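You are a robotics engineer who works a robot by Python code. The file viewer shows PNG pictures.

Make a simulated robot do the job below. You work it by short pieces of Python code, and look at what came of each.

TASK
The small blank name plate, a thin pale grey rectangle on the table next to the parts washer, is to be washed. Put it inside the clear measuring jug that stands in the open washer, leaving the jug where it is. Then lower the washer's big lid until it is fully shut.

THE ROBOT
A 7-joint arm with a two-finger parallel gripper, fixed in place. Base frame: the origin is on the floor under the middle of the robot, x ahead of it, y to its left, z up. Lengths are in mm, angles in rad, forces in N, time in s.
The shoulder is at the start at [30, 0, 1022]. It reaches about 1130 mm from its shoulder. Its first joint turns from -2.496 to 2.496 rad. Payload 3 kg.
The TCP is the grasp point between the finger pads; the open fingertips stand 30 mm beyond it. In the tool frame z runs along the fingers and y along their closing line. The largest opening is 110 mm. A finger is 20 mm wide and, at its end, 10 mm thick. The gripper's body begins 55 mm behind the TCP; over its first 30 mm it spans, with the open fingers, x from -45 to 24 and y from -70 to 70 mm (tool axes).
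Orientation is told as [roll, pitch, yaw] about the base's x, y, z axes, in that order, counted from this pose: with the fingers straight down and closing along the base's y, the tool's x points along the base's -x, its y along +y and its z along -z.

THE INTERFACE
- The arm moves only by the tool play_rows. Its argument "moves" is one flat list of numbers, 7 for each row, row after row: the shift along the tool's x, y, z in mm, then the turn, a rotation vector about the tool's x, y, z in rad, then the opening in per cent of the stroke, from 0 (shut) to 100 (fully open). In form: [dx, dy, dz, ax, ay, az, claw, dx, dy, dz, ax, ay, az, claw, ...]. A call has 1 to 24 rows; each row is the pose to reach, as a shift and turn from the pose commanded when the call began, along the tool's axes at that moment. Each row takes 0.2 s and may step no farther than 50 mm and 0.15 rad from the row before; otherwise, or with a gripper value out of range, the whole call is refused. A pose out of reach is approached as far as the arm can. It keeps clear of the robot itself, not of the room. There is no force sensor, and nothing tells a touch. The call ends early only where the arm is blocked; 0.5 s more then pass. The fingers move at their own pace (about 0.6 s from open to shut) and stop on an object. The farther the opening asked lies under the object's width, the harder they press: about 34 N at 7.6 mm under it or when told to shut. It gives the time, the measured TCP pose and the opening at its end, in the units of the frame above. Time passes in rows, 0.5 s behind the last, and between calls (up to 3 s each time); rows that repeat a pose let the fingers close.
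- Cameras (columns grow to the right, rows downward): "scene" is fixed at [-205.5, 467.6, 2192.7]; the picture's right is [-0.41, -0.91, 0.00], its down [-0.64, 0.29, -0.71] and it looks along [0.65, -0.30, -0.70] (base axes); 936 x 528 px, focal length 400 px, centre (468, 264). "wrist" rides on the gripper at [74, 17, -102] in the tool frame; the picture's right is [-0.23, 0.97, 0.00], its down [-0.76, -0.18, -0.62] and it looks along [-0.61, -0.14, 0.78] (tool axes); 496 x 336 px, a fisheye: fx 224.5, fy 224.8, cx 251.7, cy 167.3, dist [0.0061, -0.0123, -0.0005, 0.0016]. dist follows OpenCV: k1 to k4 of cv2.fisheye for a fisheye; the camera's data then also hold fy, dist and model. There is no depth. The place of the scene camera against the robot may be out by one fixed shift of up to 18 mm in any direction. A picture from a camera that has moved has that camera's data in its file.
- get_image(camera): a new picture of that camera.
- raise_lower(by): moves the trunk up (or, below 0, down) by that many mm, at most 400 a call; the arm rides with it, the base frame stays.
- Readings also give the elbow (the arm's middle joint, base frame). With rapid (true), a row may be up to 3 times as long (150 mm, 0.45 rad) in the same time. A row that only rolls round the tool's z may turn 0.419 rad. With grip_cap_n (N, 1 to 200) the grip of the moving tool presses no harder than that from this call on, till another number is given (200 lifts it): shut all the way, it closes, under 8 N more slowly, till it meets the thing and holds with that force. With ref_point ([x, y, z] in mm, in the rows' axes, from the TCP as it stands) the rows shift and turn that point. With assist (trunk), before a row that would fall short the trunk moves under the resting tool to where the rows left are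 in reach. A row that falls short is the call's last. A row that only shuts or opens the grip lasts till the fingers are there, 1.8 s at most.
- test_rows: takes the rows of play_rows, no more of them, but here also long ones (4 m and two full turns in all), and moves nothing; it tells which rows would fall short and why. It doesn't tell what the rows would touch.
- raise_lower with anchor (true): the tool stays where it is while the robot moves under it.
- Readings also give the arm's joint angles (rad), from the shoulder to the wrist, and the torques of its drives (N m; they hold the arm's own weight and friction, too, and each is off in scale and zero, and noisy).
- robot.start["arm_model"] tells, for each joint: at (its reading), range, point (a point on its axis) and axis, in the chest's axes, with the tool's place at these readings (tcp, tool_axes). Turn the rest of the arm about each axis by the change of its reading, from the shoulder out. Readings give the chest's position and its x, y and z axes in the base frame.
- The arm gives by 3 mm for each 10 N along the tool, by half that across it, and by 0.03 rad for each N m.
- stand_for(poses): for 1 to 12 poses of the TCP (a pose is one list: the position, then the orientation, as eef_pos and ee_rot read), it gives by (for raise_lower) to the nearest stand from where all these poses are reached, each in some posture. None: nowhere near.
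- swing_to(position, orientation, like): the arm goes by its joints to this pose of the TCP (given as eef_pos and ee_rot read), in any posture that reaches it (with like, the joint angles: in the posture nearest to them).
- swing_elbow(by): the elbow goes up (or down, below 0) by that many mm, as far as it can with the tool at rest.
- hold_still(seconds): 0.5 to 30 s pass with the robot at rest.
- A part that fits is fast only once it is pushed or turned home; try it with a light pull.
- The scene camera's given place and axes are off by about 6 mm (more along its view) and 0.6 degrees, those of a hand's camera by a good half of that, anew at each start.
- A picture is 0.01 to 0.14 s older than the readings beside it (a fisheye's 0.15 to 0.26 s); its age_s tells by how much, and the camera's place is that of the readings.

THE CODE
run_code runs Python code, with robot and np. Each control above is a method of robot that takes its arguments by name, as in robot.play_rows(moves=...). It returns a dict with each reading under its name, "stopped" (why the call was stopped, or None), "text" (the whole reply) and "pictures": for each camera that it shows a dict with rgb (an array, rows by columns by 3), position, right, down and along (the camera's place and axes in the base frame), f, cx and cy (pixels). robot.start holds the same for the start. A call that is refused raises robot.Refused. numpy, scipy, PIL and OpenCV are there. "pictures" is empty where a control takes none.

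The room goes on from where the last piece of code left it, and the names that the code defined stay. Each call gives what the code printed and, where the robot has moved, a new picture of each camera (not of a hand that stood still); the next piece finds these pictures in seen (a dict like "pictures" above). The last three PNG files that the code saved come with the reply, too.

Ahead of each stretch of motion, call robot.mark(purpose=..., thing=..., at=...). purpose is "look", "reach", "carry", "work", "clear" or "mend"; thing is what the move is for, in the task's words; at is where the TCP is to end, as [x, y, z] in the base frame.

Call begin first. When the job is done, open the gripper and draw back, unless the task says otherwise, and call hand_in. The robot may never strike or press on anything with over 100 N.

Request:
begin()

```text
The code runs in /workdir/runs/start0.
t: 0.0
eef_pos: [367.4, -52.8, 1424.1]
ee_rot: [0.001, 0.0, -0.001]
width: 109.9
joint angles: [0.087, -0.012, 0.031, 0.302, -0.068, 0.658, -0.112]
joint torques: [-0.08, -9.48, -0.84, -5.11, 0.03, -0.13, 0.01]
elbow: [131.7, -27.0, 1642.9]
trunk travel left (down, up): [-400.0, 90.0]
chest position: [0.5, -0.2, 1104.9]
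chest axes: [[1.0, 0.0, -0.0003], [0.0, 1.0, 0.0], [0.0003, 0.0, 1.0]]
at 0 s; pictures: scene, wrist
```

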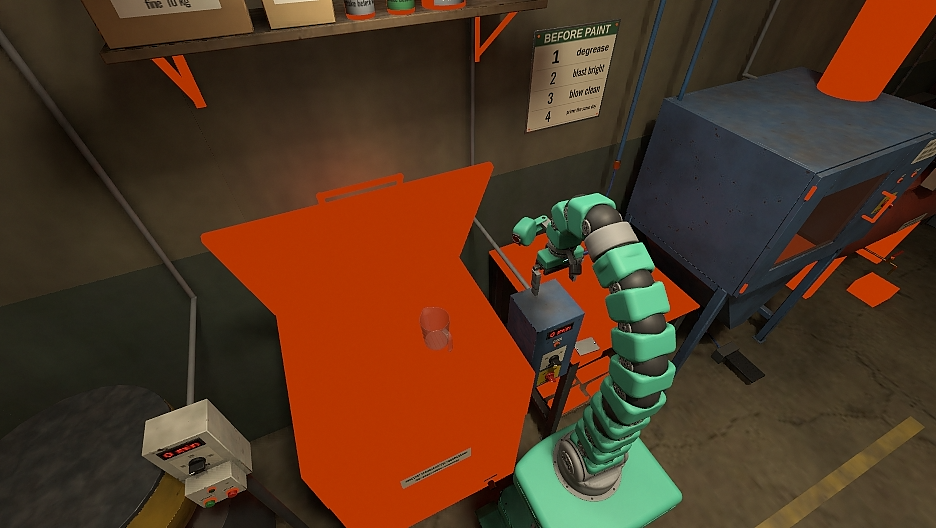

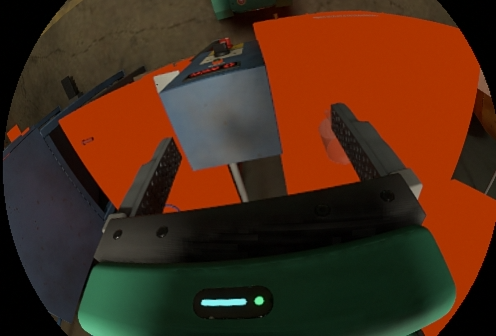

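```python
from PIL import Image
import json
s=robot.start
print(s.keys())
for k,v in s.items():
    if k!='pictures': print(k, v)
for c,p in s['pictures'].items():
    print(c,{k:v for k,v in p.items() if k!='rgb'})
im=Image.fromarray(s['pictures']['scene']['rgb'])
im.save('scene0.png')
im.crop((480,220,720,430)).resize((1200,1050),Image.LANCZOS).save('c1.png')
im.crop((180,140,560,528)).resize((1140,1164),Image.LANCZOS).save('c2.png')
Image.fromarray(s['pictures']['wrist']['rgb']).resize((1488,1008),Image.LANCZOS).save('c3.png')
```

```text
dict_keys(['stopped', 'text', 't', 'eef_pos', 'ee_rot', 'width', 'joint angles', 'joint torques', 'elbow', 'trunk travel left (down, up)', 'chest position', 'chest axes', 'pictures', 'arm_model'])
stopped None
text t: 0.0
eef_pos: [367.4, -52.8, 1424.1]
ee_rot: [0.001, 0.0, -0.001]
width: 109.9
joint angles: [0.087, -0.012, 0.031, 0.302, -0.068, 0.658, -0.112]
joint torques: [-0.08, -9.48, -0.84, -5.11, 0.03, -0.13, 0.01]
elbow: [131.7, -27.0, 1642.9]
trunk travel left (down, up): [-400.0, 90.0]
chest position: [0.5, -0.2, 1104.9]
chest axes: [[1.0, 0.0, -0.0003], [0.0, 1.0, 0.0], [0.0003, 0.0, 1.0]]
t 0.0
eef_pos [367.4, -52.8, 1424.1]
ee_rot [0.001, 0.0, -0.001]
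width 109.9
joint angles [0.087, -0.012, 0.031, 0.302, -0.068, 0.658, -0.112]
joint torques [-0.08, -9.48, -0.84, -5.11, 0.03, -0.13, 0.01]
elbow [131.7, -27.0, 1642.9]
trunk travel left (down, up) [-400.0, 90.0]
chest position [0.5, -0.2, 1104.9]
chest axes [[1.0, 0.0, -0.0003], [0.0, 1.0, 0.0], [0.0003, 0.0, 1.0]]
arm_model {'at': [0.08639, -0.01222, 0.03124, 0.30159, -0.06807, 0.65712, -0.11118], 'range': [[-2.46091, 2.46091], [-0.41888, 0.64577], [-0.62832, 0.62832], [-0.29671, 0.64577], [-2.86234, 2.86234], [-0.68068, 0.68068], [-3.00197, 3.00197]], 'point': [[29.7, 0.0, -83.5], [27.0, 0.2, 145.4], [21.5, -1.6, 289.2], [129.4, -26.3, 537.4], [195.2, -33.6, 565.5], [365.9, -52.5, 515.0], [366.0, -52.5, 455.0]], 'axis': [[0.0003, 0.0, -1.0], [0.2589, 2.9888, 0.0001], [1.9912, -0.1725, 0.0743], [0.3352, 3.9781, 0.2503], [0.915, -0.1017, 0.3905], [0.3313, 2.9817, 0.0], [0.0005, 0.0, -1.0]], 'slides': [False, False, False, False, False, False, False], 'tcp': [366.0, -52.6, 320.0], 'tool_axes': [[-1.0, -0.0006, -0.0005], [-0.0006, 1.0, 0.0], [0.0005, 0.0, -1.0]]}
scene {'position': array([-205.5,  467.6, 2192.7]), 'right': array([-0.4145, -0.9101,  0.    ]), 'down': array([-0.6363,  0.2898, -0.715 ]), 'along': array([ 0.6507, -0.2963, -0.6991]), 'f': 400.2, 'cx': 468.0, 'cy': 264.0, 'age_s': 0.075}
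wrist {'position': array([ 292.7,  -35.7, 1525. ]), 'right': array([ 0.2256,  0.9742, -0.0015]), 'down': array([ 0.7626, -0.1757,  0.6226]), 'along': array([ 0.6063, -0.1417, -0.7825]), 'f': 224.5, 'cx': 251.7, 'cy': 167.3, 'fy': 224.8, 'dist': array([ 0.0061, -0.0123, -0.0005,  0.0016]), 'model': 'fisheye', 'age_s': 0.198}
at 0 s; pictures: c1.png, c2.png, c3.png
```

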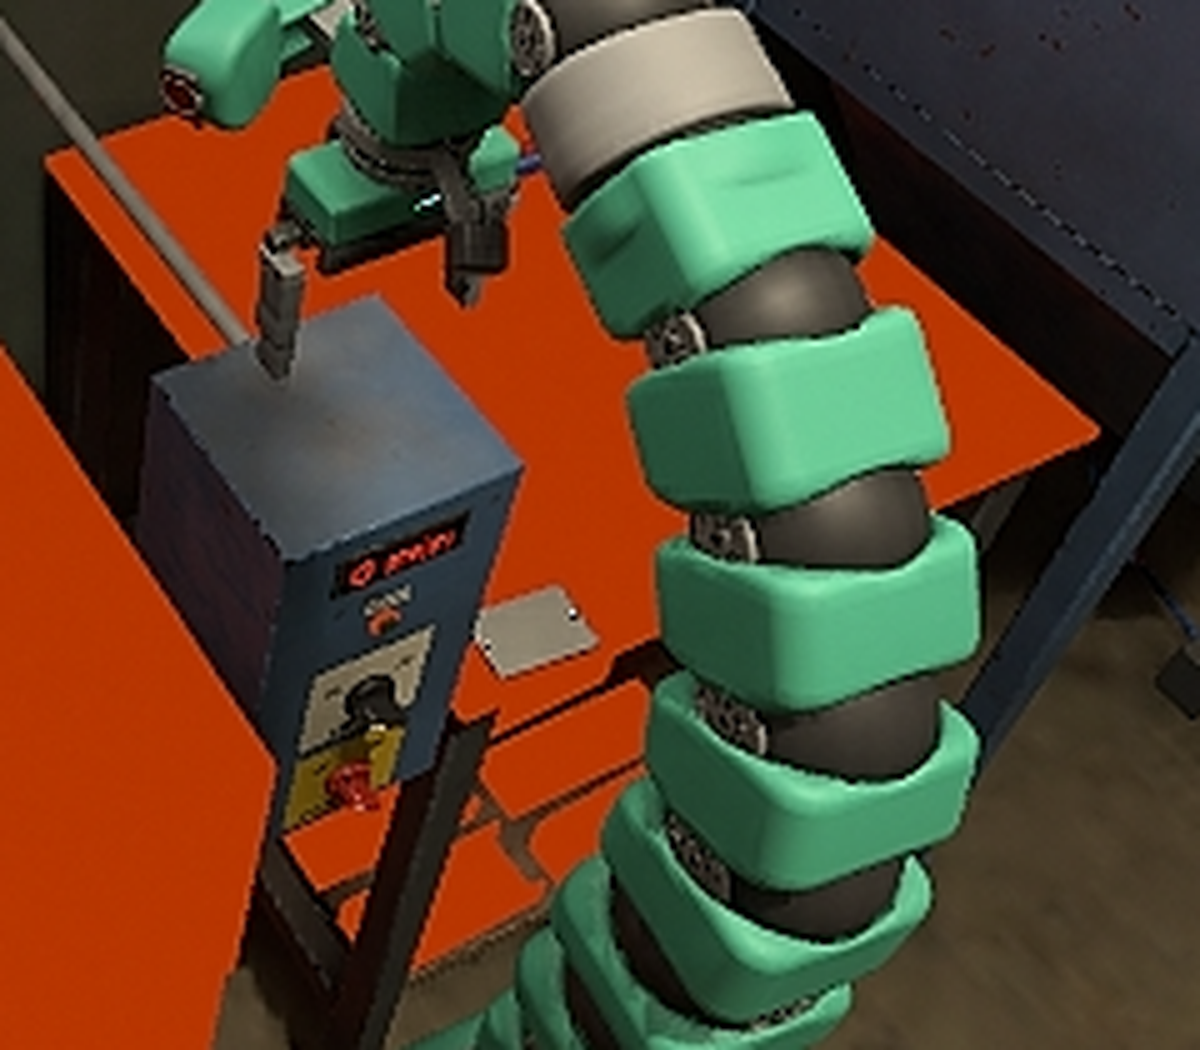

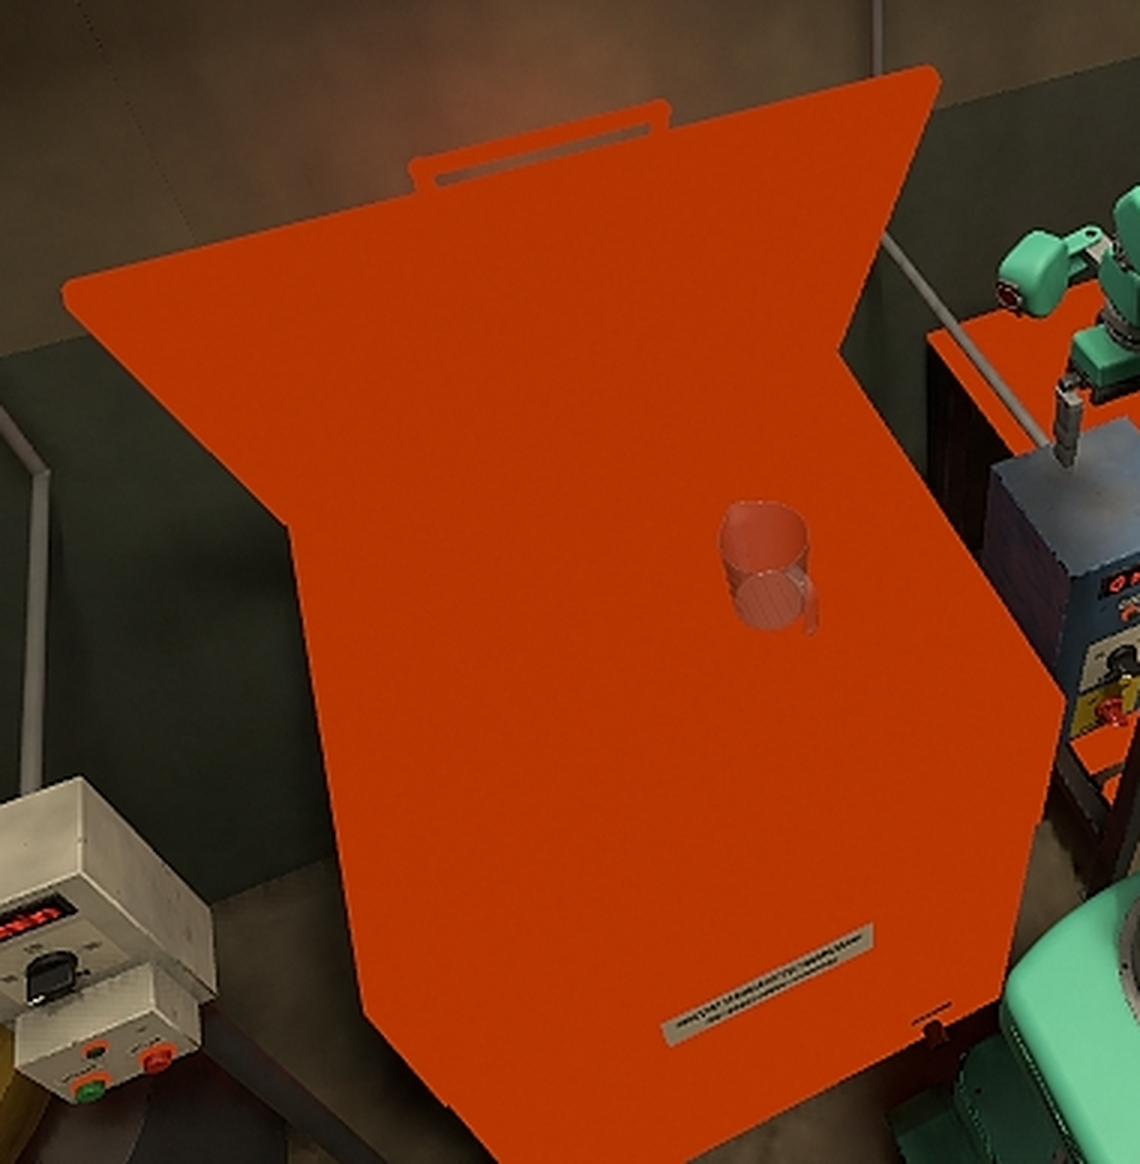

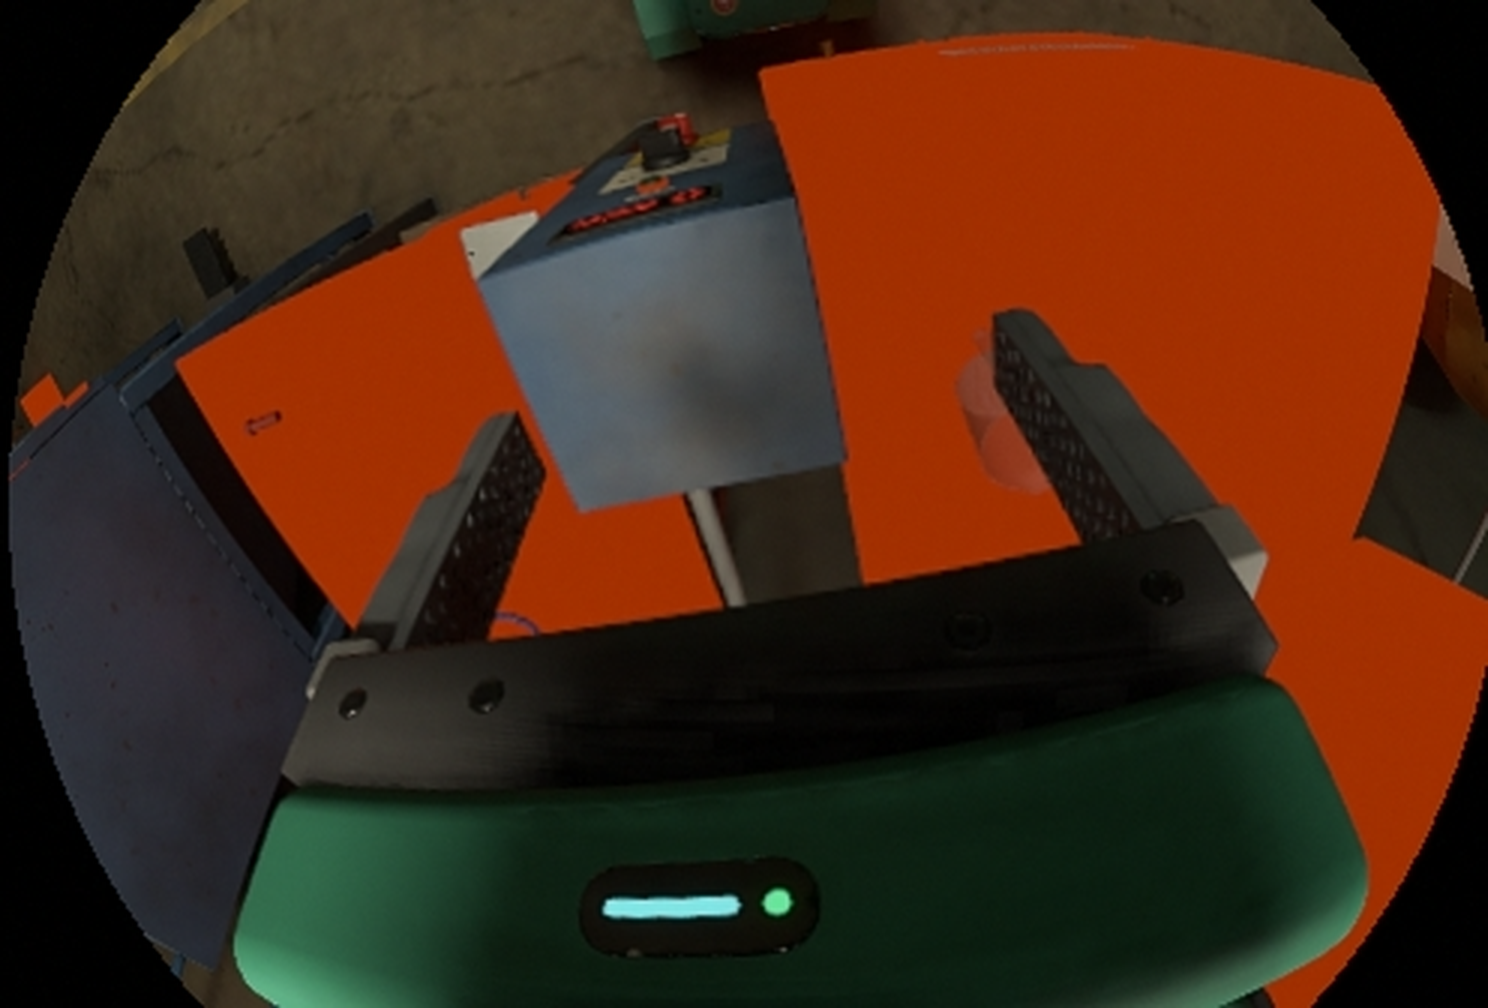

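```python
import cv2
from scipy.spatial.transform import Rotation as Rot
np.set_printoptions(precision=3,suppress=True,linewidth=160)
def ray(p,u,v):
    if p.get('model')=='fisheye':
        x=(u-p['cx'])/p['f']; y=(v-p['cy'])/p['fy']
        td=np.hypot(x,y); t=td; k=p['dist']
        for i in range(20):
            t=td/(1+k[0]*t**2+k[1]*t**4+k[2]*t**6+k[3]*t**8)
        d=np.array([np.sin(t)*x/max(td,1e-9),np.sin(t)*y/max(td,1e-9),np.cos(t)])
    else:
        d=np.array([(u-p['cx'])/p['f'],(v-p['cy'])/p['f'],1.])
    w=d[0]*np.array(p['right'])+d[1]*np.array(p['down'])+d[2]*np.array(p['along'])
    return np.array(p['position'],float),w/np.linalg.norm(w)
def proj(p,X):
    d=np.array(X,float)-p['position']
    x,y,z=d@p['right'],d@p['down'],d@p['along']
    if p.get('model')=='fisheye':
        r=np.hypot(x,y); t=np.arctan2(r,z); k=p['dist']
        td=t*(1+k[0]*t**2+k[1]*t**4+k[2]*t**6+k[3]*t**8)
        return np.array([p['cx']+p['f']*td*x/max(r,1e-9),p['cy']+p['fy']*td*y/max(r,1e-9)])
    return np.array([p['cx']+p['f']*x/z,p['cy']+p['f']*y/z])
def tri(*obs):
    A=np.zeros((3,3));b=np.zeros(3);rs=[]
    for p,u,v in obs:
        o,d=ray(p,u,v);M=np.eye(3)-np.outer(d,d);A+=M;b+=M@o;rs.append((o,M))
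    X=np.linalg.solve(A,b)
    return X,[round(float(np.linalg.norm(M@(X-o))),1) for o,M in rs]
def onz(p,u,v,z):
    o,d=ray(p,u,v);return o+d*(z-o[2])/d[2]
def onax(p,u,v,ax,val):
    o,d=ray(p,u,v);return o+d*(val-o[ax])/d[ax]
S0=s['pictures']['scene'];W0=s['pictures']['wrist']
def cs(x,y): return (480+(x+.5)/5-.5,220+(y+.5)/5-.5)
def c2(x,y): return (180+(x+.5)/3-.5,140+(y+.5)/3-.5)
def cw(x,y): return ((x+.5)/3-.5,(y+.5)/3-.5)
print('box top front right',tri((S0,*cs(523,465)),(W0,*cw(478,280))))
print('box top front left',tri((S0,*cs(287,560)),(W0,*cw(795,198))))
print('box top back left',tri((S0,*cs(153,378)),(W0,*cw(846,460))))
print('box top back right',tri((S0,*cs(375,296)),(W0,*cw(581,513))))
print('table front right',tri((S0,*cs(1101,432)),(W0,*cw(177,362))))
print('plate front right',tri((S0,*cs(600,643)),(W0,*cw(461,231))))
print('plate front left',tri((S0,*cs(503,678)),(W0,*cw(535,211))))
print('washer hinge left',tri((S0,*c2(289,526)),(W0,*cw(1357,538))))
print('jug bottom',tri((S0,*c2(769,600)),(W0,*cw(990,385))))
print('jug top',tri((S0,*c2(764,537)),(W0,*cw(1020,455))))
print('label L',tri((S0,*c2(664,1035)),(W0,*cw(1135,46))))
print('label R',tri((S0,*c2(873,935)),(W0,*cw(943,53))))
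print('tcp',proj(S0,s['eef_pos']),proj(S0,W0['position']))
a=S0['rgb'].astype(float)
r=cv2.GaussianBlur(a[...,0],(0,0),1.0)
print(a[300,350],a[400,400],a[250,400],a[450,450])
Image.fromarray(np.clip((r-170)*10,0,255).astype(np.uint8)).resize((1872,1056)).save('c1.png')
a=W0['rgb'].astype(float)
r=cv2.GaussianBlur(a[...,0],(0,0),1.0)
print(a[60,350],a[100,400],a[130,120])
Image.fromarray(np.clip((r-145)*10,0,255).astype(np.uint8)).resize((1488,1008)).save('c2.png')
```

```text
box top front right (array([ 366.31 , -200.067, 1199.813]), [3.6, 3.6])
box top front left (array([ 374.392,  -32.823, 1180.451]), [2.8, 2.8])
box top back left (array([ 551.711,  -35.41 , 1164.902]), [1.4, 1.4])
box top back right (array([ 598.144, -255.34 , 1104.999]), [1.7, 1.7])
table front right (array([ 370.026, -860.682,  893.896]), [1.7, 1.7])
plate front right (array([ 380.515, -360.468,  883.225]), [3.6, 3.6])
plate front left (array([ 390.025, -281.073,  870.854]), [4.5, 4.5])
washer hinge left (array([977.047, 738.766, 983.186]), [4.6, 4.6])
jug bottom (array([765.004, 176.618, 754.   ]), [1.1, 1.1])
jug top (array([777.028, 172.832, 892.287]), [4.4, 4.4])
label L (array([336.267, 492.085, 596.981]), [3.0, 3.0])
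label R (array([338.924, 207.21 , 581.949]), [1.2, 1.2])
tcp [556.796 276.86 ] [575.085 270.192]
[181.  52.   0.] [182.  51.   0.] [180.  52.   0.] [185.  53.   1.]
[161.  47.   0.] [162.  48.   0.] [163.  48.   0.]
at 0 s; pictures: c1.png, c2.png
```

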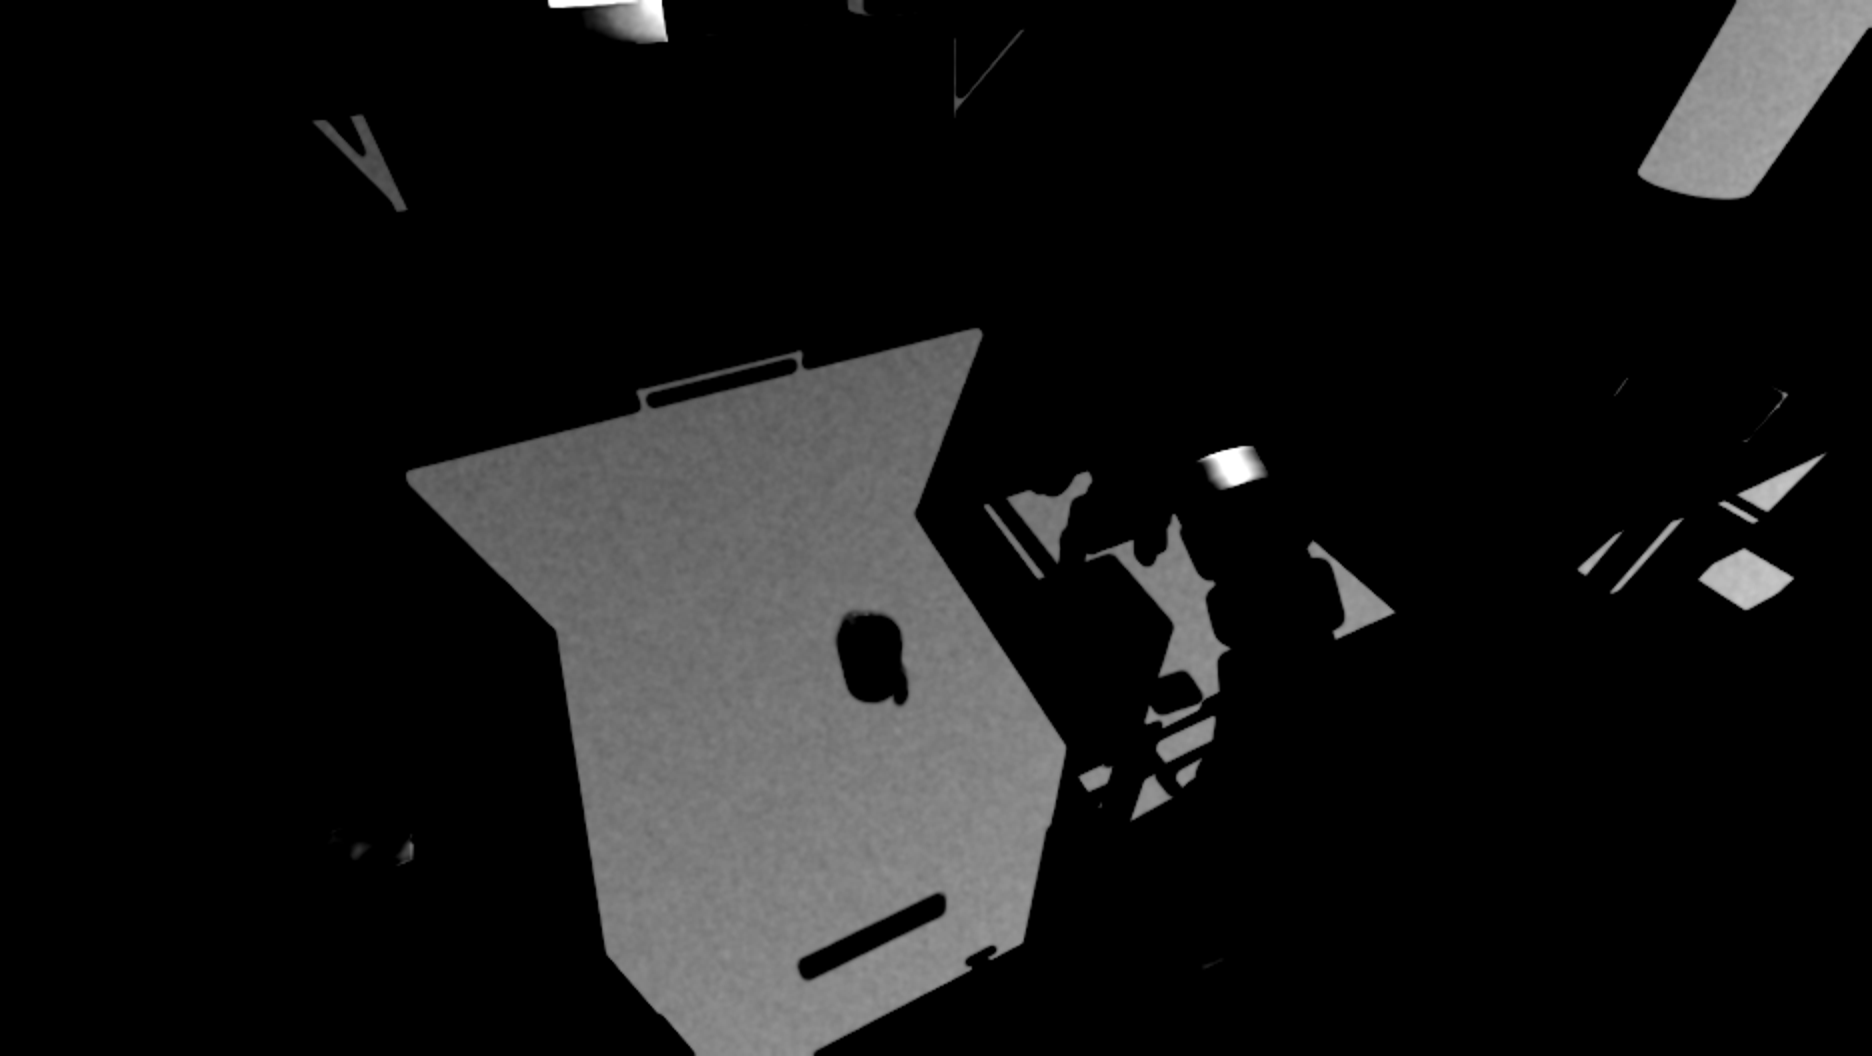

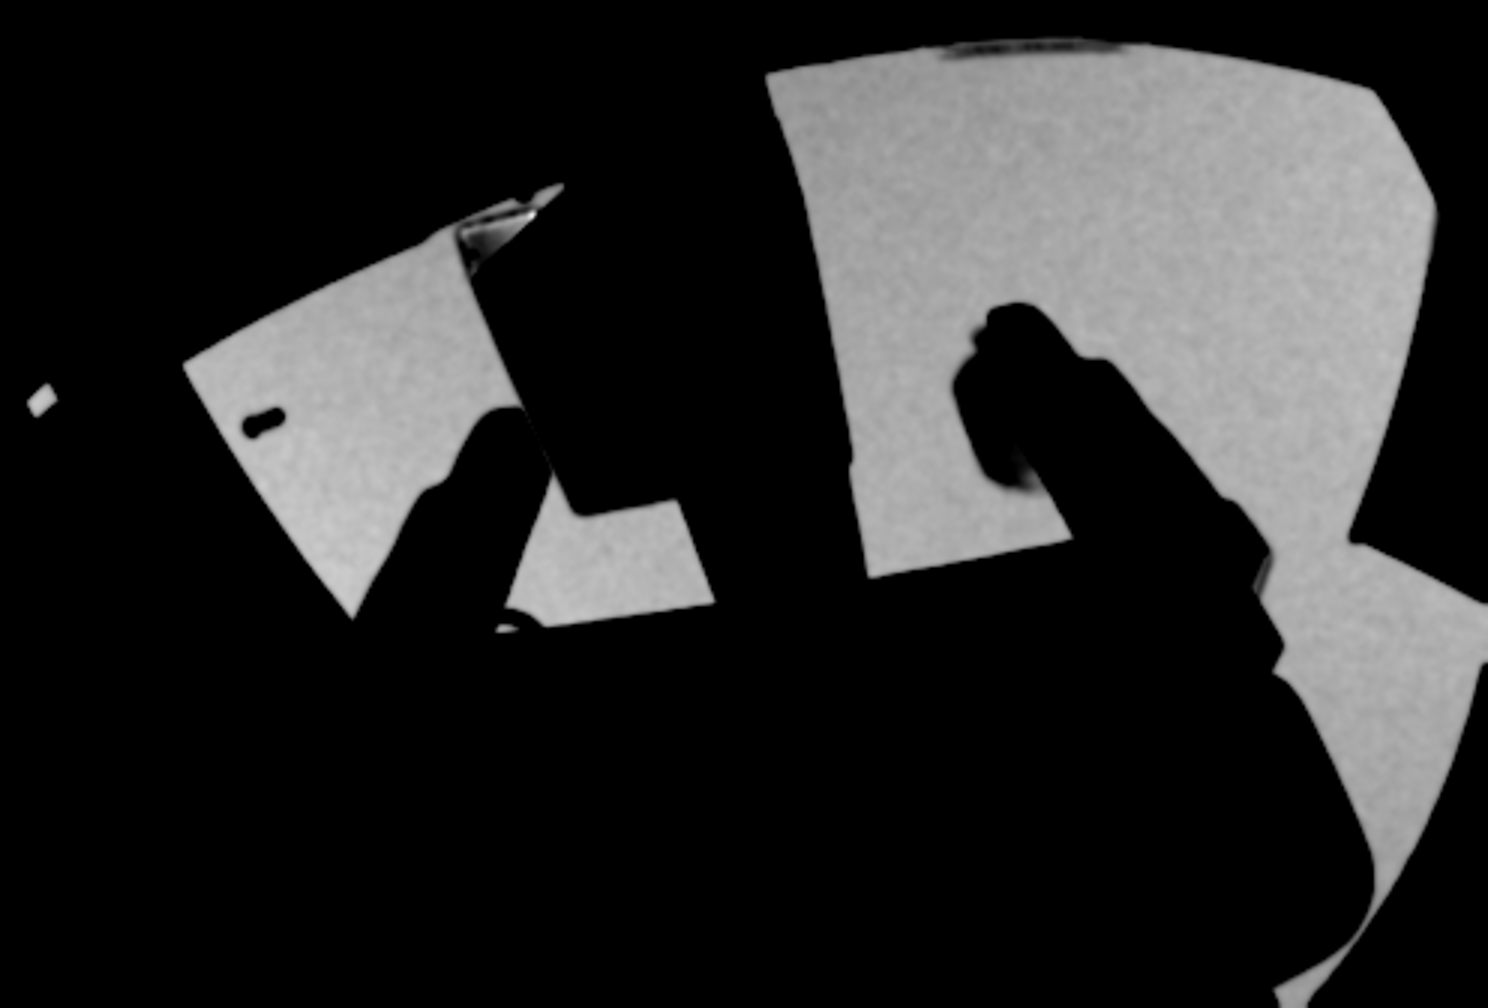

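```python
pts={'hingeL':c2(289,526),'hingeR':c2(839,350),'frontR':c2(1064,696),'botFR':c2(1001,997),'botBL':c2(365,1013),'lidL':c2(66,288),'lidR':c2(935,70),'hL':c2(415,163),'hR':c2(665,104),'stepR':c2(1040,822)}
for k,(u,v) in pts.items():
    print(k,round(u,1),round(v,1),[onz(S0,u,v,z).round() for z in (0,100,900,950,1000,1400,1500,1600)])
pw={'w_botFR':cw(760,72),'w_hingeL':cw(1357,538),'w_frontL':cw(1440,205),'w_r1':cw(862,583),'w_r2':cw(847,465),'w_l':cw(1380,88)}
for k,(u,v) in pw.items():
    print(k,[onz(W0,u,v,z).round() for z in (0,100,900,950,1000)])
for k,(u,v) in {'tBL':cs(46,160),'tFR':cs(1101,432),'tFL':cs(462,725),'p1':cs(600,643),'p2':cs(503,678),'p3':cs(560,585),'p4':cs(470,617)}.items():
    print(k,[onz(S0,u,v,z).round() for z in (800,850,900)])
im.crop((560,325,620,375)).resize((1200,1000),Image.BICUBIC).save('c1.png')
im.crop((405,295,470,365)).resize((1040,1120),Image.BICUBIC).save('c2.png')
im.crop((300,160,420,220)).resize((1440,720),Image.BICUBIC).save('c3.png')
```

```text
hingeL 276.0 315.0 [array([1927.,  959.,    0.]), array([1830.,  937.,  100.]), array([1052.,  758.,  900.]), array([1003.,  746.,  950.]), array([ 954.,  735., 1000.]), array([ 565.,  645., 1400.]), array([ 468.,  623., 1500.]), array([ 371.,  601., 1600.])]
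hingeR 459.3 256.3 [array([1944., -435.,    0.]), array([1846., -394.,  100.]), array([1062.,  -65.,  900.]), array([1013.,  -44.,  950.]), array([ 964.,  -23., 1000.]), array([ 572.,  141., 1400.]), array([ 474.,  182., 1500.]), array([ 375.,  224., 1600.])]
frontR 534.3 371.7 [array([ 805., -440.,    0.]), array([ 759., -399.,  100.]), array([390., -68., 900.]), array([367., -47., 950.]), array([ 344.,  -26., 1000.]), array([ 160.,  139., 1400.]), array([ 114.,  181., 1500.]), array([  68.,  222., 1600.])]
botFR 513.3 472.0 [array([354., -42.,   0.]), array([328., -19., 100.]), array([124., 167., 900.]), array([111., 179., 950.]), array([  99.,  190., 1000.]), array([  -3.,  283., 1400.]), array([ -29.,  307., 1500.]), array([ -54.,  330., 1600.])]
botBL 301.3 477.3 [array([777., 949.,   0.]), array([732., 927., 100.]), array([374., 751., 900.]), array([351., 740., 950.]), array([ 329.,  729., 1000.]), array([ 150.,  642., 1400.]), array([ 105.,  620., 1500.]), array([  60.,  598., 1600.])]
lidL 201.7 235.7 [array([3080., 1444.,    0.]), array([2930., 1400.,  100.]), array([1731., 1043.,  900.]), array([1656., 1021.,  950.]), array([1581.,  999., 1000.]), array([ 982.,  821., 1400.]), array([ 832.,  776., 1500.]), array([ 683.,  732., 1600.])]
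lidR 491.3 163.0 [array([ 3122., -1319.,     0.]), array([ 2970., -1237.,   100.]), array([1756., -585.,  900.]), array([1680., -545.,  950.]), array([1605., -504., 1000.]), array([ 998., -178., 1400.]), array([ 846.,  -97., 1500.]), array([ 694.,  -15., 1600.])]
hL 318.0 194.0 [array([3299.,  445.,    0.]), array([3139.,  446.,  100.]), array([1860.,  454.,  900.]), array([1780.,  455.,  950.]), array([1701.,  455., 1000.]), array([1061.,  459., 1400.]), array([ 901.,  461., 1500.]), array([ 742.,  462., 1600.])]
hR 401.3 174.3 [array([3303., -385.,    0.]), array([3143., -346.,  100.]), array([1863.,  -35.,  900.]), array([1783.,  -16.,  950.]), array([1703.,    4., 1000.]), array([1063.,  159., 1400.]), array([ 903.,  198., 1500.]), array([ 743.,  237., 1600.])]
stepR 526.3 413.7 [array([ 594., -260.,    0.]), array([ 557., -227.,  100.]), array([266.,  39., 900.]), array([248.,  55., 950.]), array([ 229.,   72., 1000.]), array([  83.,  205., 1400.]), array([  47.,  238., 1500.]), array([  11.,  271., 1600.])]
w_botFR [array([344., -41.,   0.]), array([340., -41., 100.]), array([314., -38., 900.]), array([312., -38., 950.]), array([ 310.,  -38., 1000.])]
w_hingeL [array([2239., 2154.,    0.]), array([2112., 2011.,  100.]), array([1090.,  862.,  900.]), array([1027.,  790.,  950.]), array([ 963.,  718., 1000.])]
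w_frontL [array([ 772., 2124.,    0.]), array([ 740., 1983.,  100.]), array([489., 850., 900.]), array([473., 779., 950.]), array([ 458.,  708., 1000.])]
w_r1 [array([1874.,  -52.,    0.]), array([1770.,  -51.,  100.]), array([941., -42., 900.]), array([889., -42., 950.]), array([ 837.,  -41., 1000.])]
w_r2 [array([1400.,  -34.,    0.]), array([1327.,  -35.,  100.]), array([746., -35., 900.]), array([710., -35., 950.]), array([ 674.,  -35., 1000.])]
w_l [array([ 415., 1738.,    0.]), array([ 407., 1622.,  100.]), array([343., 691., 900.]), array([339., 633., 950.]), array([ 335.,  575., 1000.])]
tBL [array([1129., -258.,  800.]), array([1082., -232.,  850.]), array([1034., -206.,  900.])]
tFR [array([ 413., -959.,  800.]), array([ 391., -908.,  850.]), array([ 369., -857.,  900.])]
tFL [array([ 402., -261.,  800.]), array([ 380., -235.,  850.]), array([ 358., -209.,  900.])]
p1 [array([ 418., -409.,  800.]), array([ 396., -377.,  850.]), array([ 374., -346.,  900.])]
p2 [array([ 424., -317.,  800.]), array([ 401., -288.,  850.]), array([ 379., -260.,  900.])]
p3 [array([ 479., -414.,  800.]), array([ 454., -383.,  850.]), array([ 430., -351.,  900.])]
p4 [array([ 484., -327.,  800.]), array([ 459., -298.,  850.]), array([ 434., -270.,  900.])]
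at 0 s; pictures: c1.png, c2.png, c3.png
```

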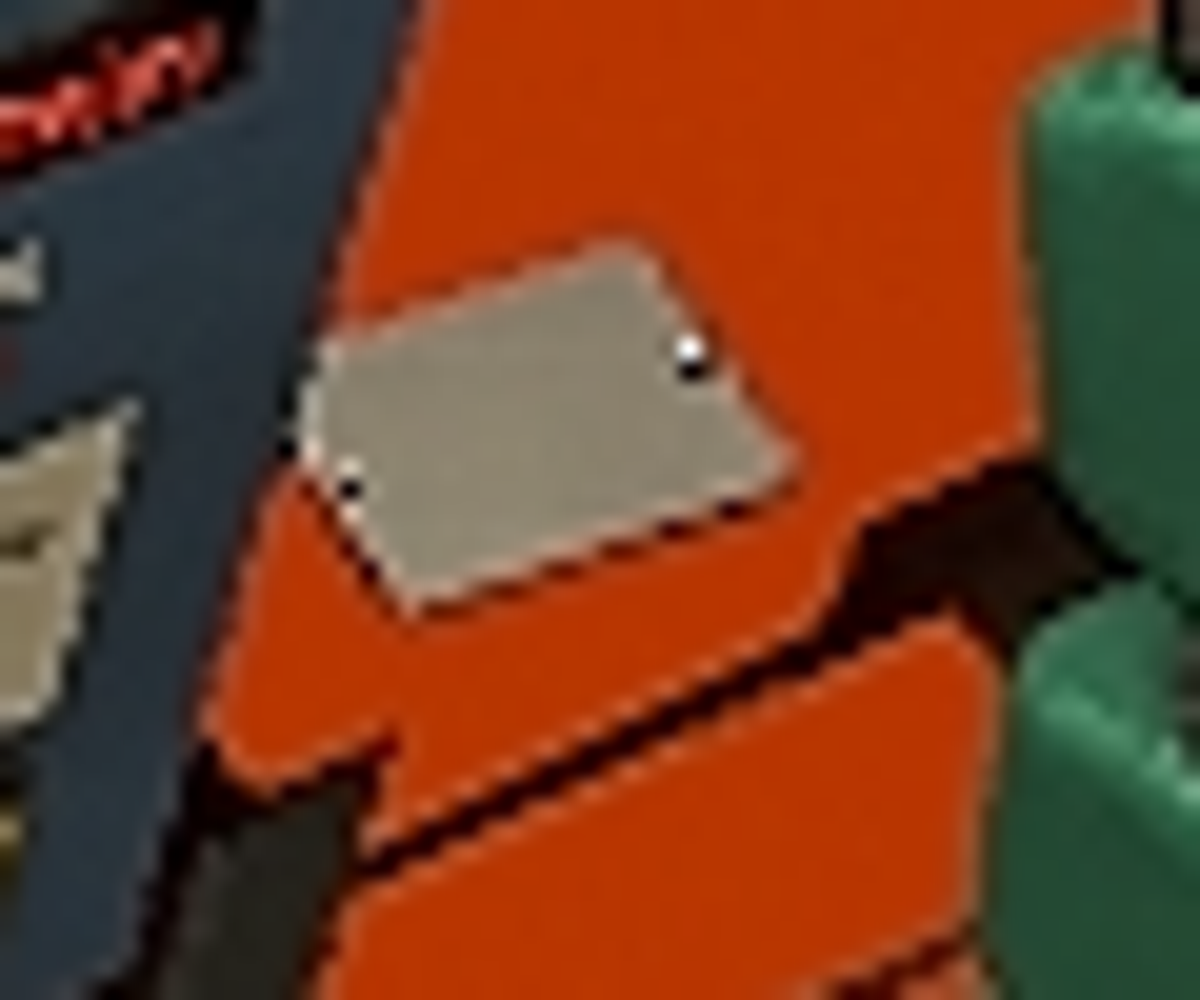

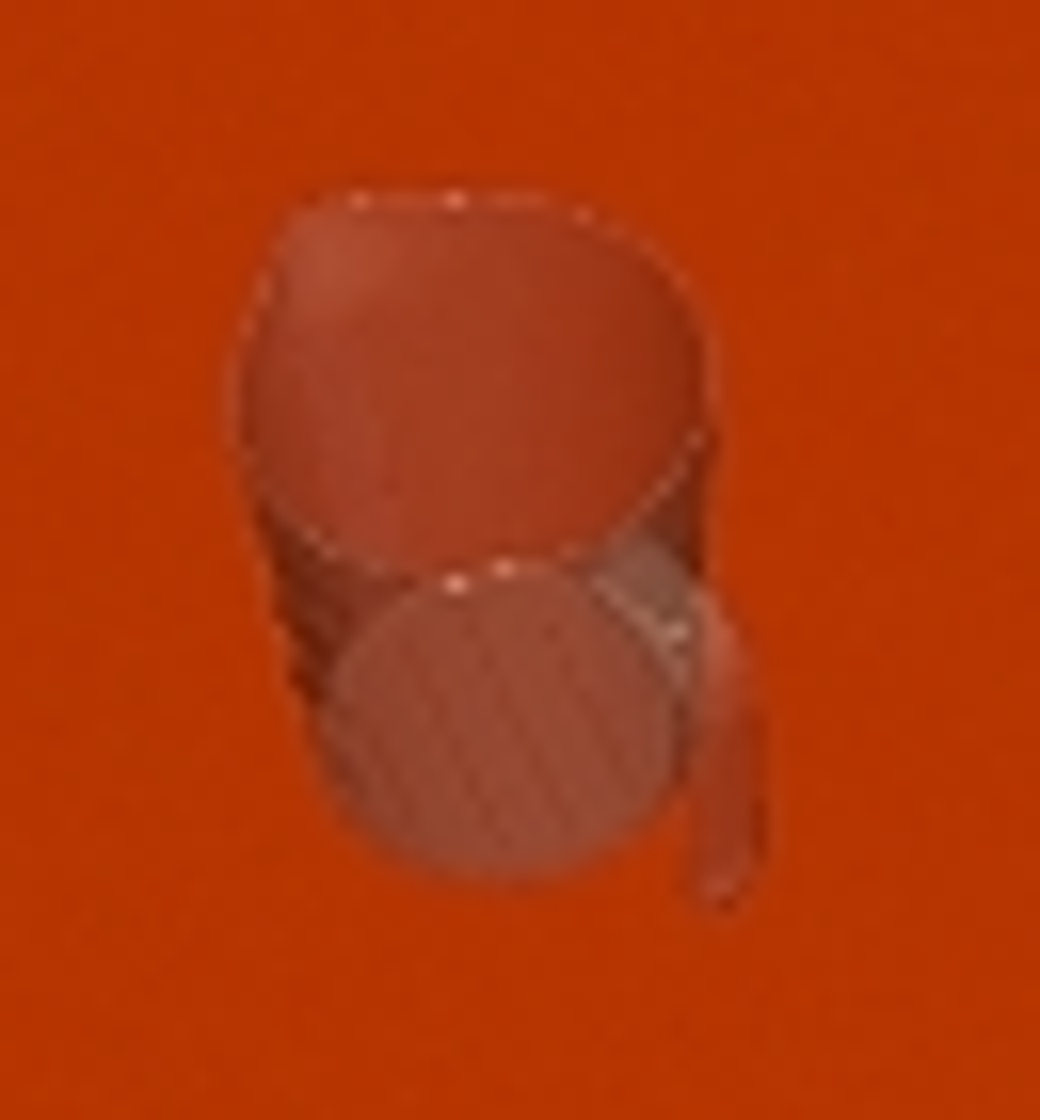

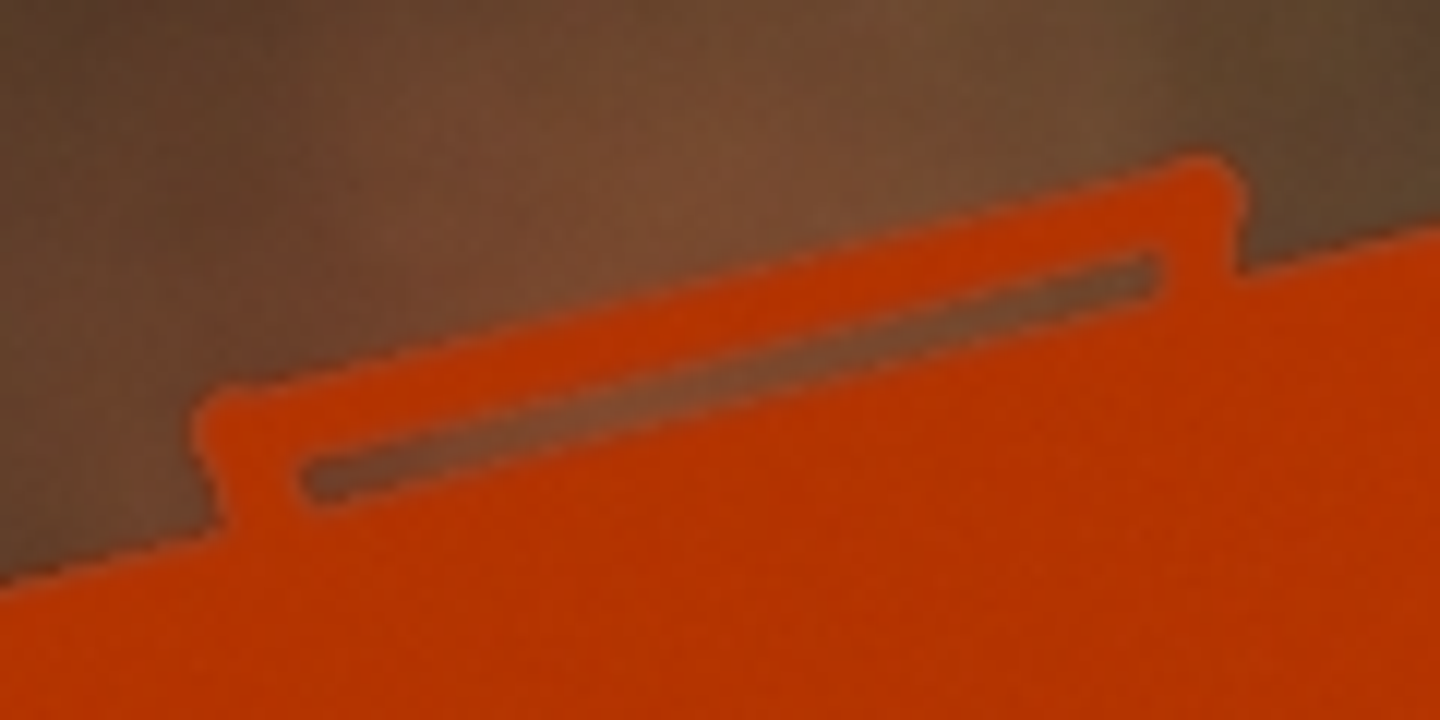

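```python
R0=np.diag([-1.,1,-1])
def Rof(rpy): return Rot.from_euler('xyz',rpy).as_matrix()@R0
def rpy(R): return Rot.from_matrix(R@R0).as_euler('xyz')
def Rzy(z,y):
    z=np.array(z,float);z/=np.linalg.norm(z);y=np.array(y,float);y-=z*(y@z);y/=np.linalg.norm(y)
    return np.c_[np.cross(y,z),y,z]
cmdP=np.array(s['eef_pos']);cmdR=Rof(s['ee_rot'])
def row(P,R,c,P0=None,R_=None):
    P0=cmdP if P0 is None else P0;R_=cmdR if R_ is None else R_
    return list(R_.T@(np.array(P)-P0))+list(Rot.from_matrix(R_.T@R).as_rotvec())+[c]
def test(poses):
    m=[]
    for P,R in poses: m+=row(P,R,100)
    return robot.test_rows(moves=[float(x) for x in m])
def Rg(a): return Rzy([0,np.sin(a),-np.cos(a)],[-1,0,0])
print(rpy(Rg(0.6)))
for a in (0,0.5,0.7):
    r=test([([400,-340,1350],Rg(0)),([410,-400,1050],Rg(a)),([410,-360,905],Rg(a))]);print(a,r['text'])
def sf(poses):
    r=robot.stand_for(poses=[[float(x) for x in list(P)+list(rpy(R))] for P,R in poses]);return r['text']
print(sf([([410,-360,905],Rg(0.6))]))
print(sf([([770,175,850],Rg(0))]))
def Rh(e,sg=1): # tool z pointing +x, e rad below horizontal
    return Rzy([np.cos(e),0,-np.sin(e)],[-sg*np.sin(e),0,-sg*np.cos(e)])
for e in (0,0.4,0.8,1.2):
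    print(e,'open',sf([([715,350,1620],Rh(e))]),'| shut',sf([([290,350,1000],Rh(e))]))
im.crop((500,180,630,310)).resize((1170,1170),Image.LANCZOS).save('c1.png')
for z in (1500,1550,1600,1650): print(onz(S0,517,238,z))
```

```text
[ 0.    -0.6    1.571]
0 every row is in reach
0.5 every row is in reach
0.7 every row is in reach
by: 0.0
by: 0.0
0 open by: 0.0 | shut by: 0.0
0.4 open by: None | shut by: 0.0
0.8 open by: None | shut by: 0.0
1.2 open by: None | shut by: 0.0
[ 475.143   14.864 1500.   ]
[ 426.013   47.543 1550.   ]
[ 376.883   80.222 1600.   ]
[ 327.754  112.901 1650.   ]
at 0 s; pictures: scene, wrist, c1.png
```

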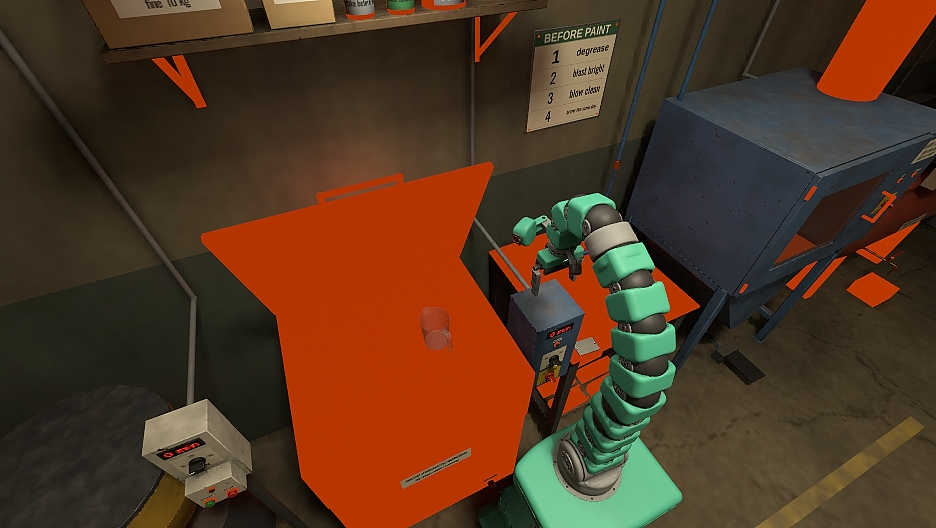

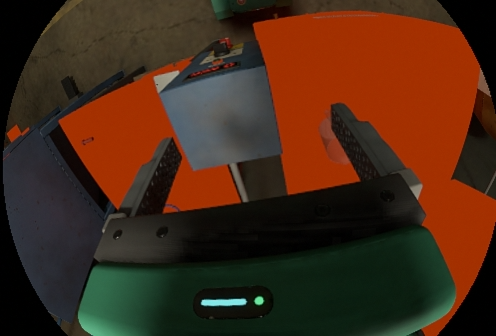

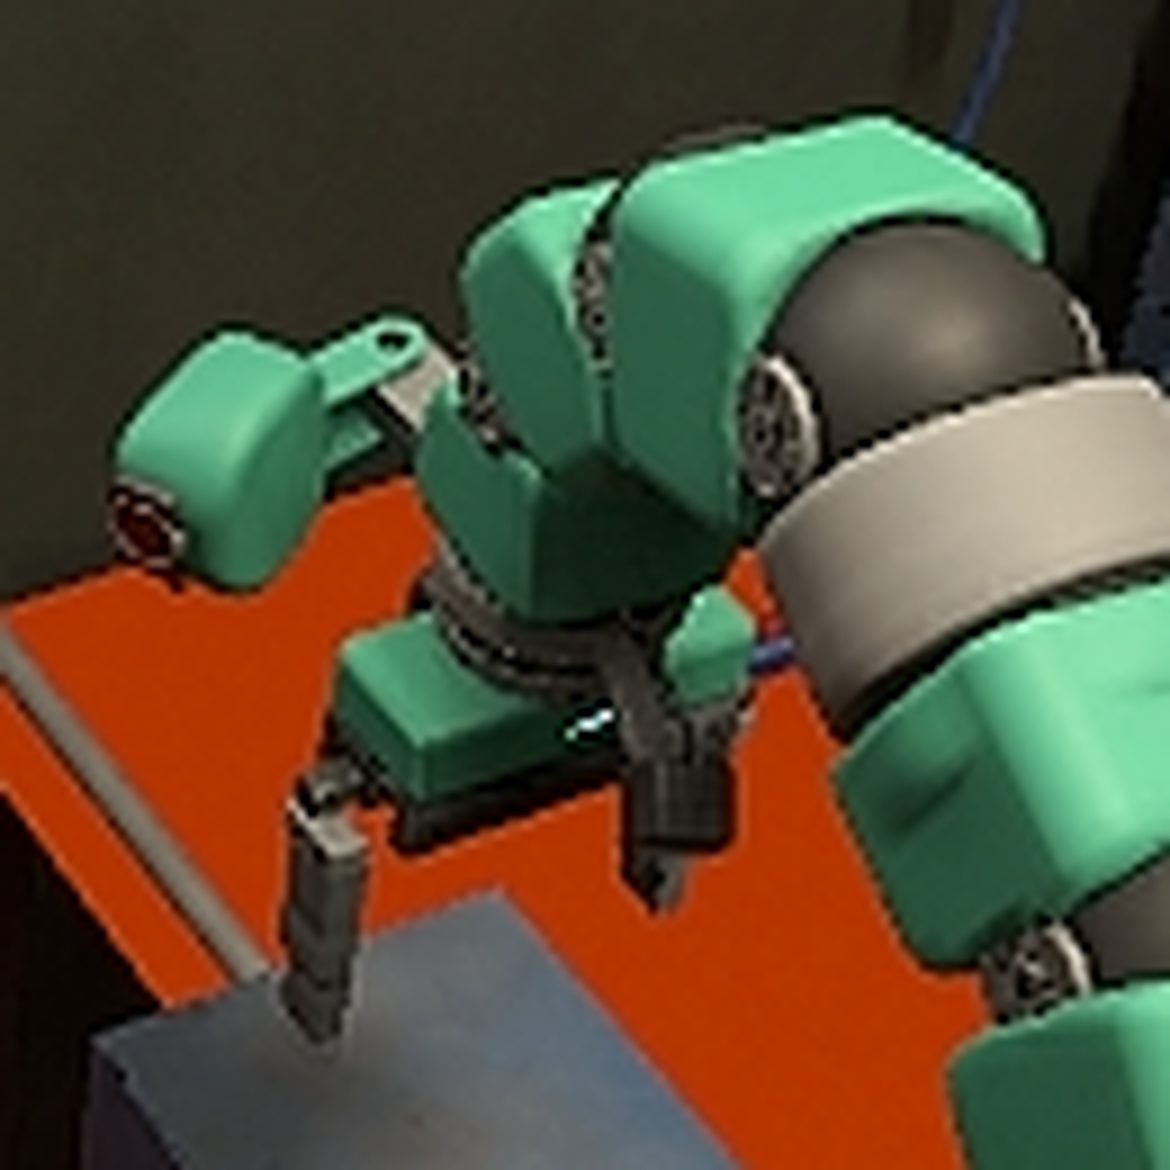

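```python
from scipy.interpolate import CubicSpline, PchipInterpolator
from scipy.spatial.transform import Slerp, RotationSpline
def RX(a): return Rot.from_rotvec([a,0,0]).as_matrix()
def RY(a): return Rot.from_rotvec([0,a,0]).as_matrix()
def RZ(a): return Rot.from_rotvec([0,0,a]).as_matrix()
def fk(q,cz=1104.9):
    P=np.array([30.2,-0.2,cz+1.5]);R=RZ(-q[0]);pts=[P.copy()]
    for M,n in ((RY(q[1]),3),(RX(q[2]),2),(RY(q[3]),4)):
        for i in range(n):
            R=R@M;P=P+72*R[:,2];pts.append(P.copy())
    R=R@RZ(q[4]);P=P+63*R[:,2];pts.append(P.copy())
    for L in (72,72,60):
        R=R@RY(q[5]);P=P+L*R[:,2];pts.append(P.copy())
    R6=R.copy()
    R=R@RZ(q[6]);P=P+135*R[:,2];pts.append(P.copy())
    return P,R,np.array(pts),R6
P,R,pp,R6=fk(s['arm_model']['at']);print(P,R,pp[8],pp[9],pp[-3])
def path(wps,vmax=42,wmax=0.12,nmin=3,ease=True):
    # wps: list of (P,R,claw) after the commanded pose; smooth spline, eased
    Ps=np.array([cmdP]+[np.array(w[0],float) for w in wps]);Rs=Rot.from_matrix([cmdR]+[w[1] for w in wps]);Cs=[cmdC]+[w[2] for w in wps]
    d=[max(np.linalg.norm(Ps[i+1]-Ps[i])/vmax,(Rs[i].inv()*Rs[i+1]).magnitude()/wmax,1e-3) for i in range(len(wps))]
    t=np.r_[0,np.cumsum(d)]
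    fp=CubicSpline(t,Ps,bc_type='natural');fr=Slerp(t,Rs)
    n=max(nmin,int(np.ceil(t[-1]+(1.5 if ease else 0))))
    w=np.ones(n)
    if ease and n>=4: w[0]=0.55;w[-1]=0.35;w[-2]=0.75
    u=np.cumsum(w)/w.sum()*t[-1];u[-1]=t[-1]
    return [(fp(x),fr(min(x,t[-1])).as_matrix(),float(np.interp(x,t,Cs))) for x in u]
cmdC=100.
log=[]
def rows_of(pl): 
    m=[]
    for P,R,c in pl: m+=row(P,R,c)
    return [float(x) for x in m]
def show(r):
    print({k:r[k] for k in ('stopped','t','eef_pos','ee_rot','width','joint angles','joint torques','elbow','chest position') if k in r})
def play(pl,**kw):
    global cmdP,cmdR,cmdC,last
    for i in range(0,len(pl),24):
        ch=pl[i:i+24]
        r=robot.play_rows(moves=rows_of(ch),**kw);last=r;log.append(r)
        cmdP,cmdR,cmdC=np.array(ch[-1][0],float),ch[-1][1],ch[-1][2]
        show(r)
        print('err',np.array(r['eef_pos'])-cmdP,Rot.from_matrix(Rof(r['ee_rot'])@cmdR.T).as_rotvec())
        if r['stopped']:
            print(r['text']);break
    return r
pl=path([([390,-260,1385],RZ(0.75)@R0,92),([408,-400,1250],RZ(1.35)@RY(-0.2)@R0,85),([410,-410,1090],Rg(0.35),80)])
print(len(pl));
for p in pl: print(p[0].round(),rpy(p[1]),round(p[2]))
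t=robot.test_rows(moves=rows_of(pl));print(t['text'])
if t['text'].startswith('every'):
    robot.mark(purpose='reach',thing='name plate',at=[410,-410,1090])
    r=play(pl)
    print(fk(r['joint angles'],r['chest position'][2])[0])
```

```text
[ 366.638  -52.768 1424.799] [[-1.    -0.001 -0.   ]
 [-0.001  1.    -0.   ]
 [ 0.    -0.    -1.   ]] [ 130.21   -26.444 1642.487] [ 196.112  -33.76  1670.548] [ 366.686  -52.726 1619.799]
17
[ 369.  -71. 1423.] [ 0.001 -0.     0.064] 99
[ 373. -103. 1421.] [ 0.001 -0.     0.181] 98
[ 376. -135. 1417.] [ 0.001 -0.     0.299] 97
[ 380. -168. 1413.] [ 0.    -0.     0.417] 96
[ 383. -200. 1406.] [ 0.    -0.     0.534] 94
[ 387. -233. 1396.] [ 0.    -0.     0.652] 93
[ 391. -265. 1383.] [ 0.002 -0.006  0.768] 92
[ 395. -298. 1365.] [ 0.01  -0.043  0.879] 90
[ 399. -329. 1344.] [ 0.015 -0.08   0.991] 89
[ 402. -356. 1319.] [ 0.015 -0.118  1.102] 88
[ 405. -380. 1290.] [ 0.011 -0.156  1.214] 87
[ 408. -397. 1257.] [ 0.002 -0.193  1.327] 85
[ 409. -408. 1220.] [ 0.003 -0.231  1.394] 84
[ 410. -412. 1180.] [ 0.004 -0.269  1.451] 83
[ 410. -412. 1138.] [ 0.004 -0.308  1.507] 81
[ 410. -411. 1105.] [ 0.001 -0.337  1.551] 80
[ 410. -410. 1090.] [ 0.    -0.35   1.571] 80
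every row is in reach
{'stopped': None, 't': 4.8, 'eef_pos': [408.5, -411.0, 1090.5], 'ee_rot': [0.003, -0.35, 1.571], 'width': 88.7, 'joint angles': [0.227, 0.25, 0.487, 0.169, -0.447, 0.581, -2.498], 'joint torques': [0.1, -15.8, -8.7, -3.23, 0.49, 0.41, 0.02], 'elbow': [266.7, -321.6, 1405.1], 'chest position': [0.8, 0.4, 1106.6]}
err [-1.5 -1.   0.5] [-0.     0.003  0.001]
[ 409.113 -412.493 1094.712]
at 5 s; pictures: scene, wrist
```

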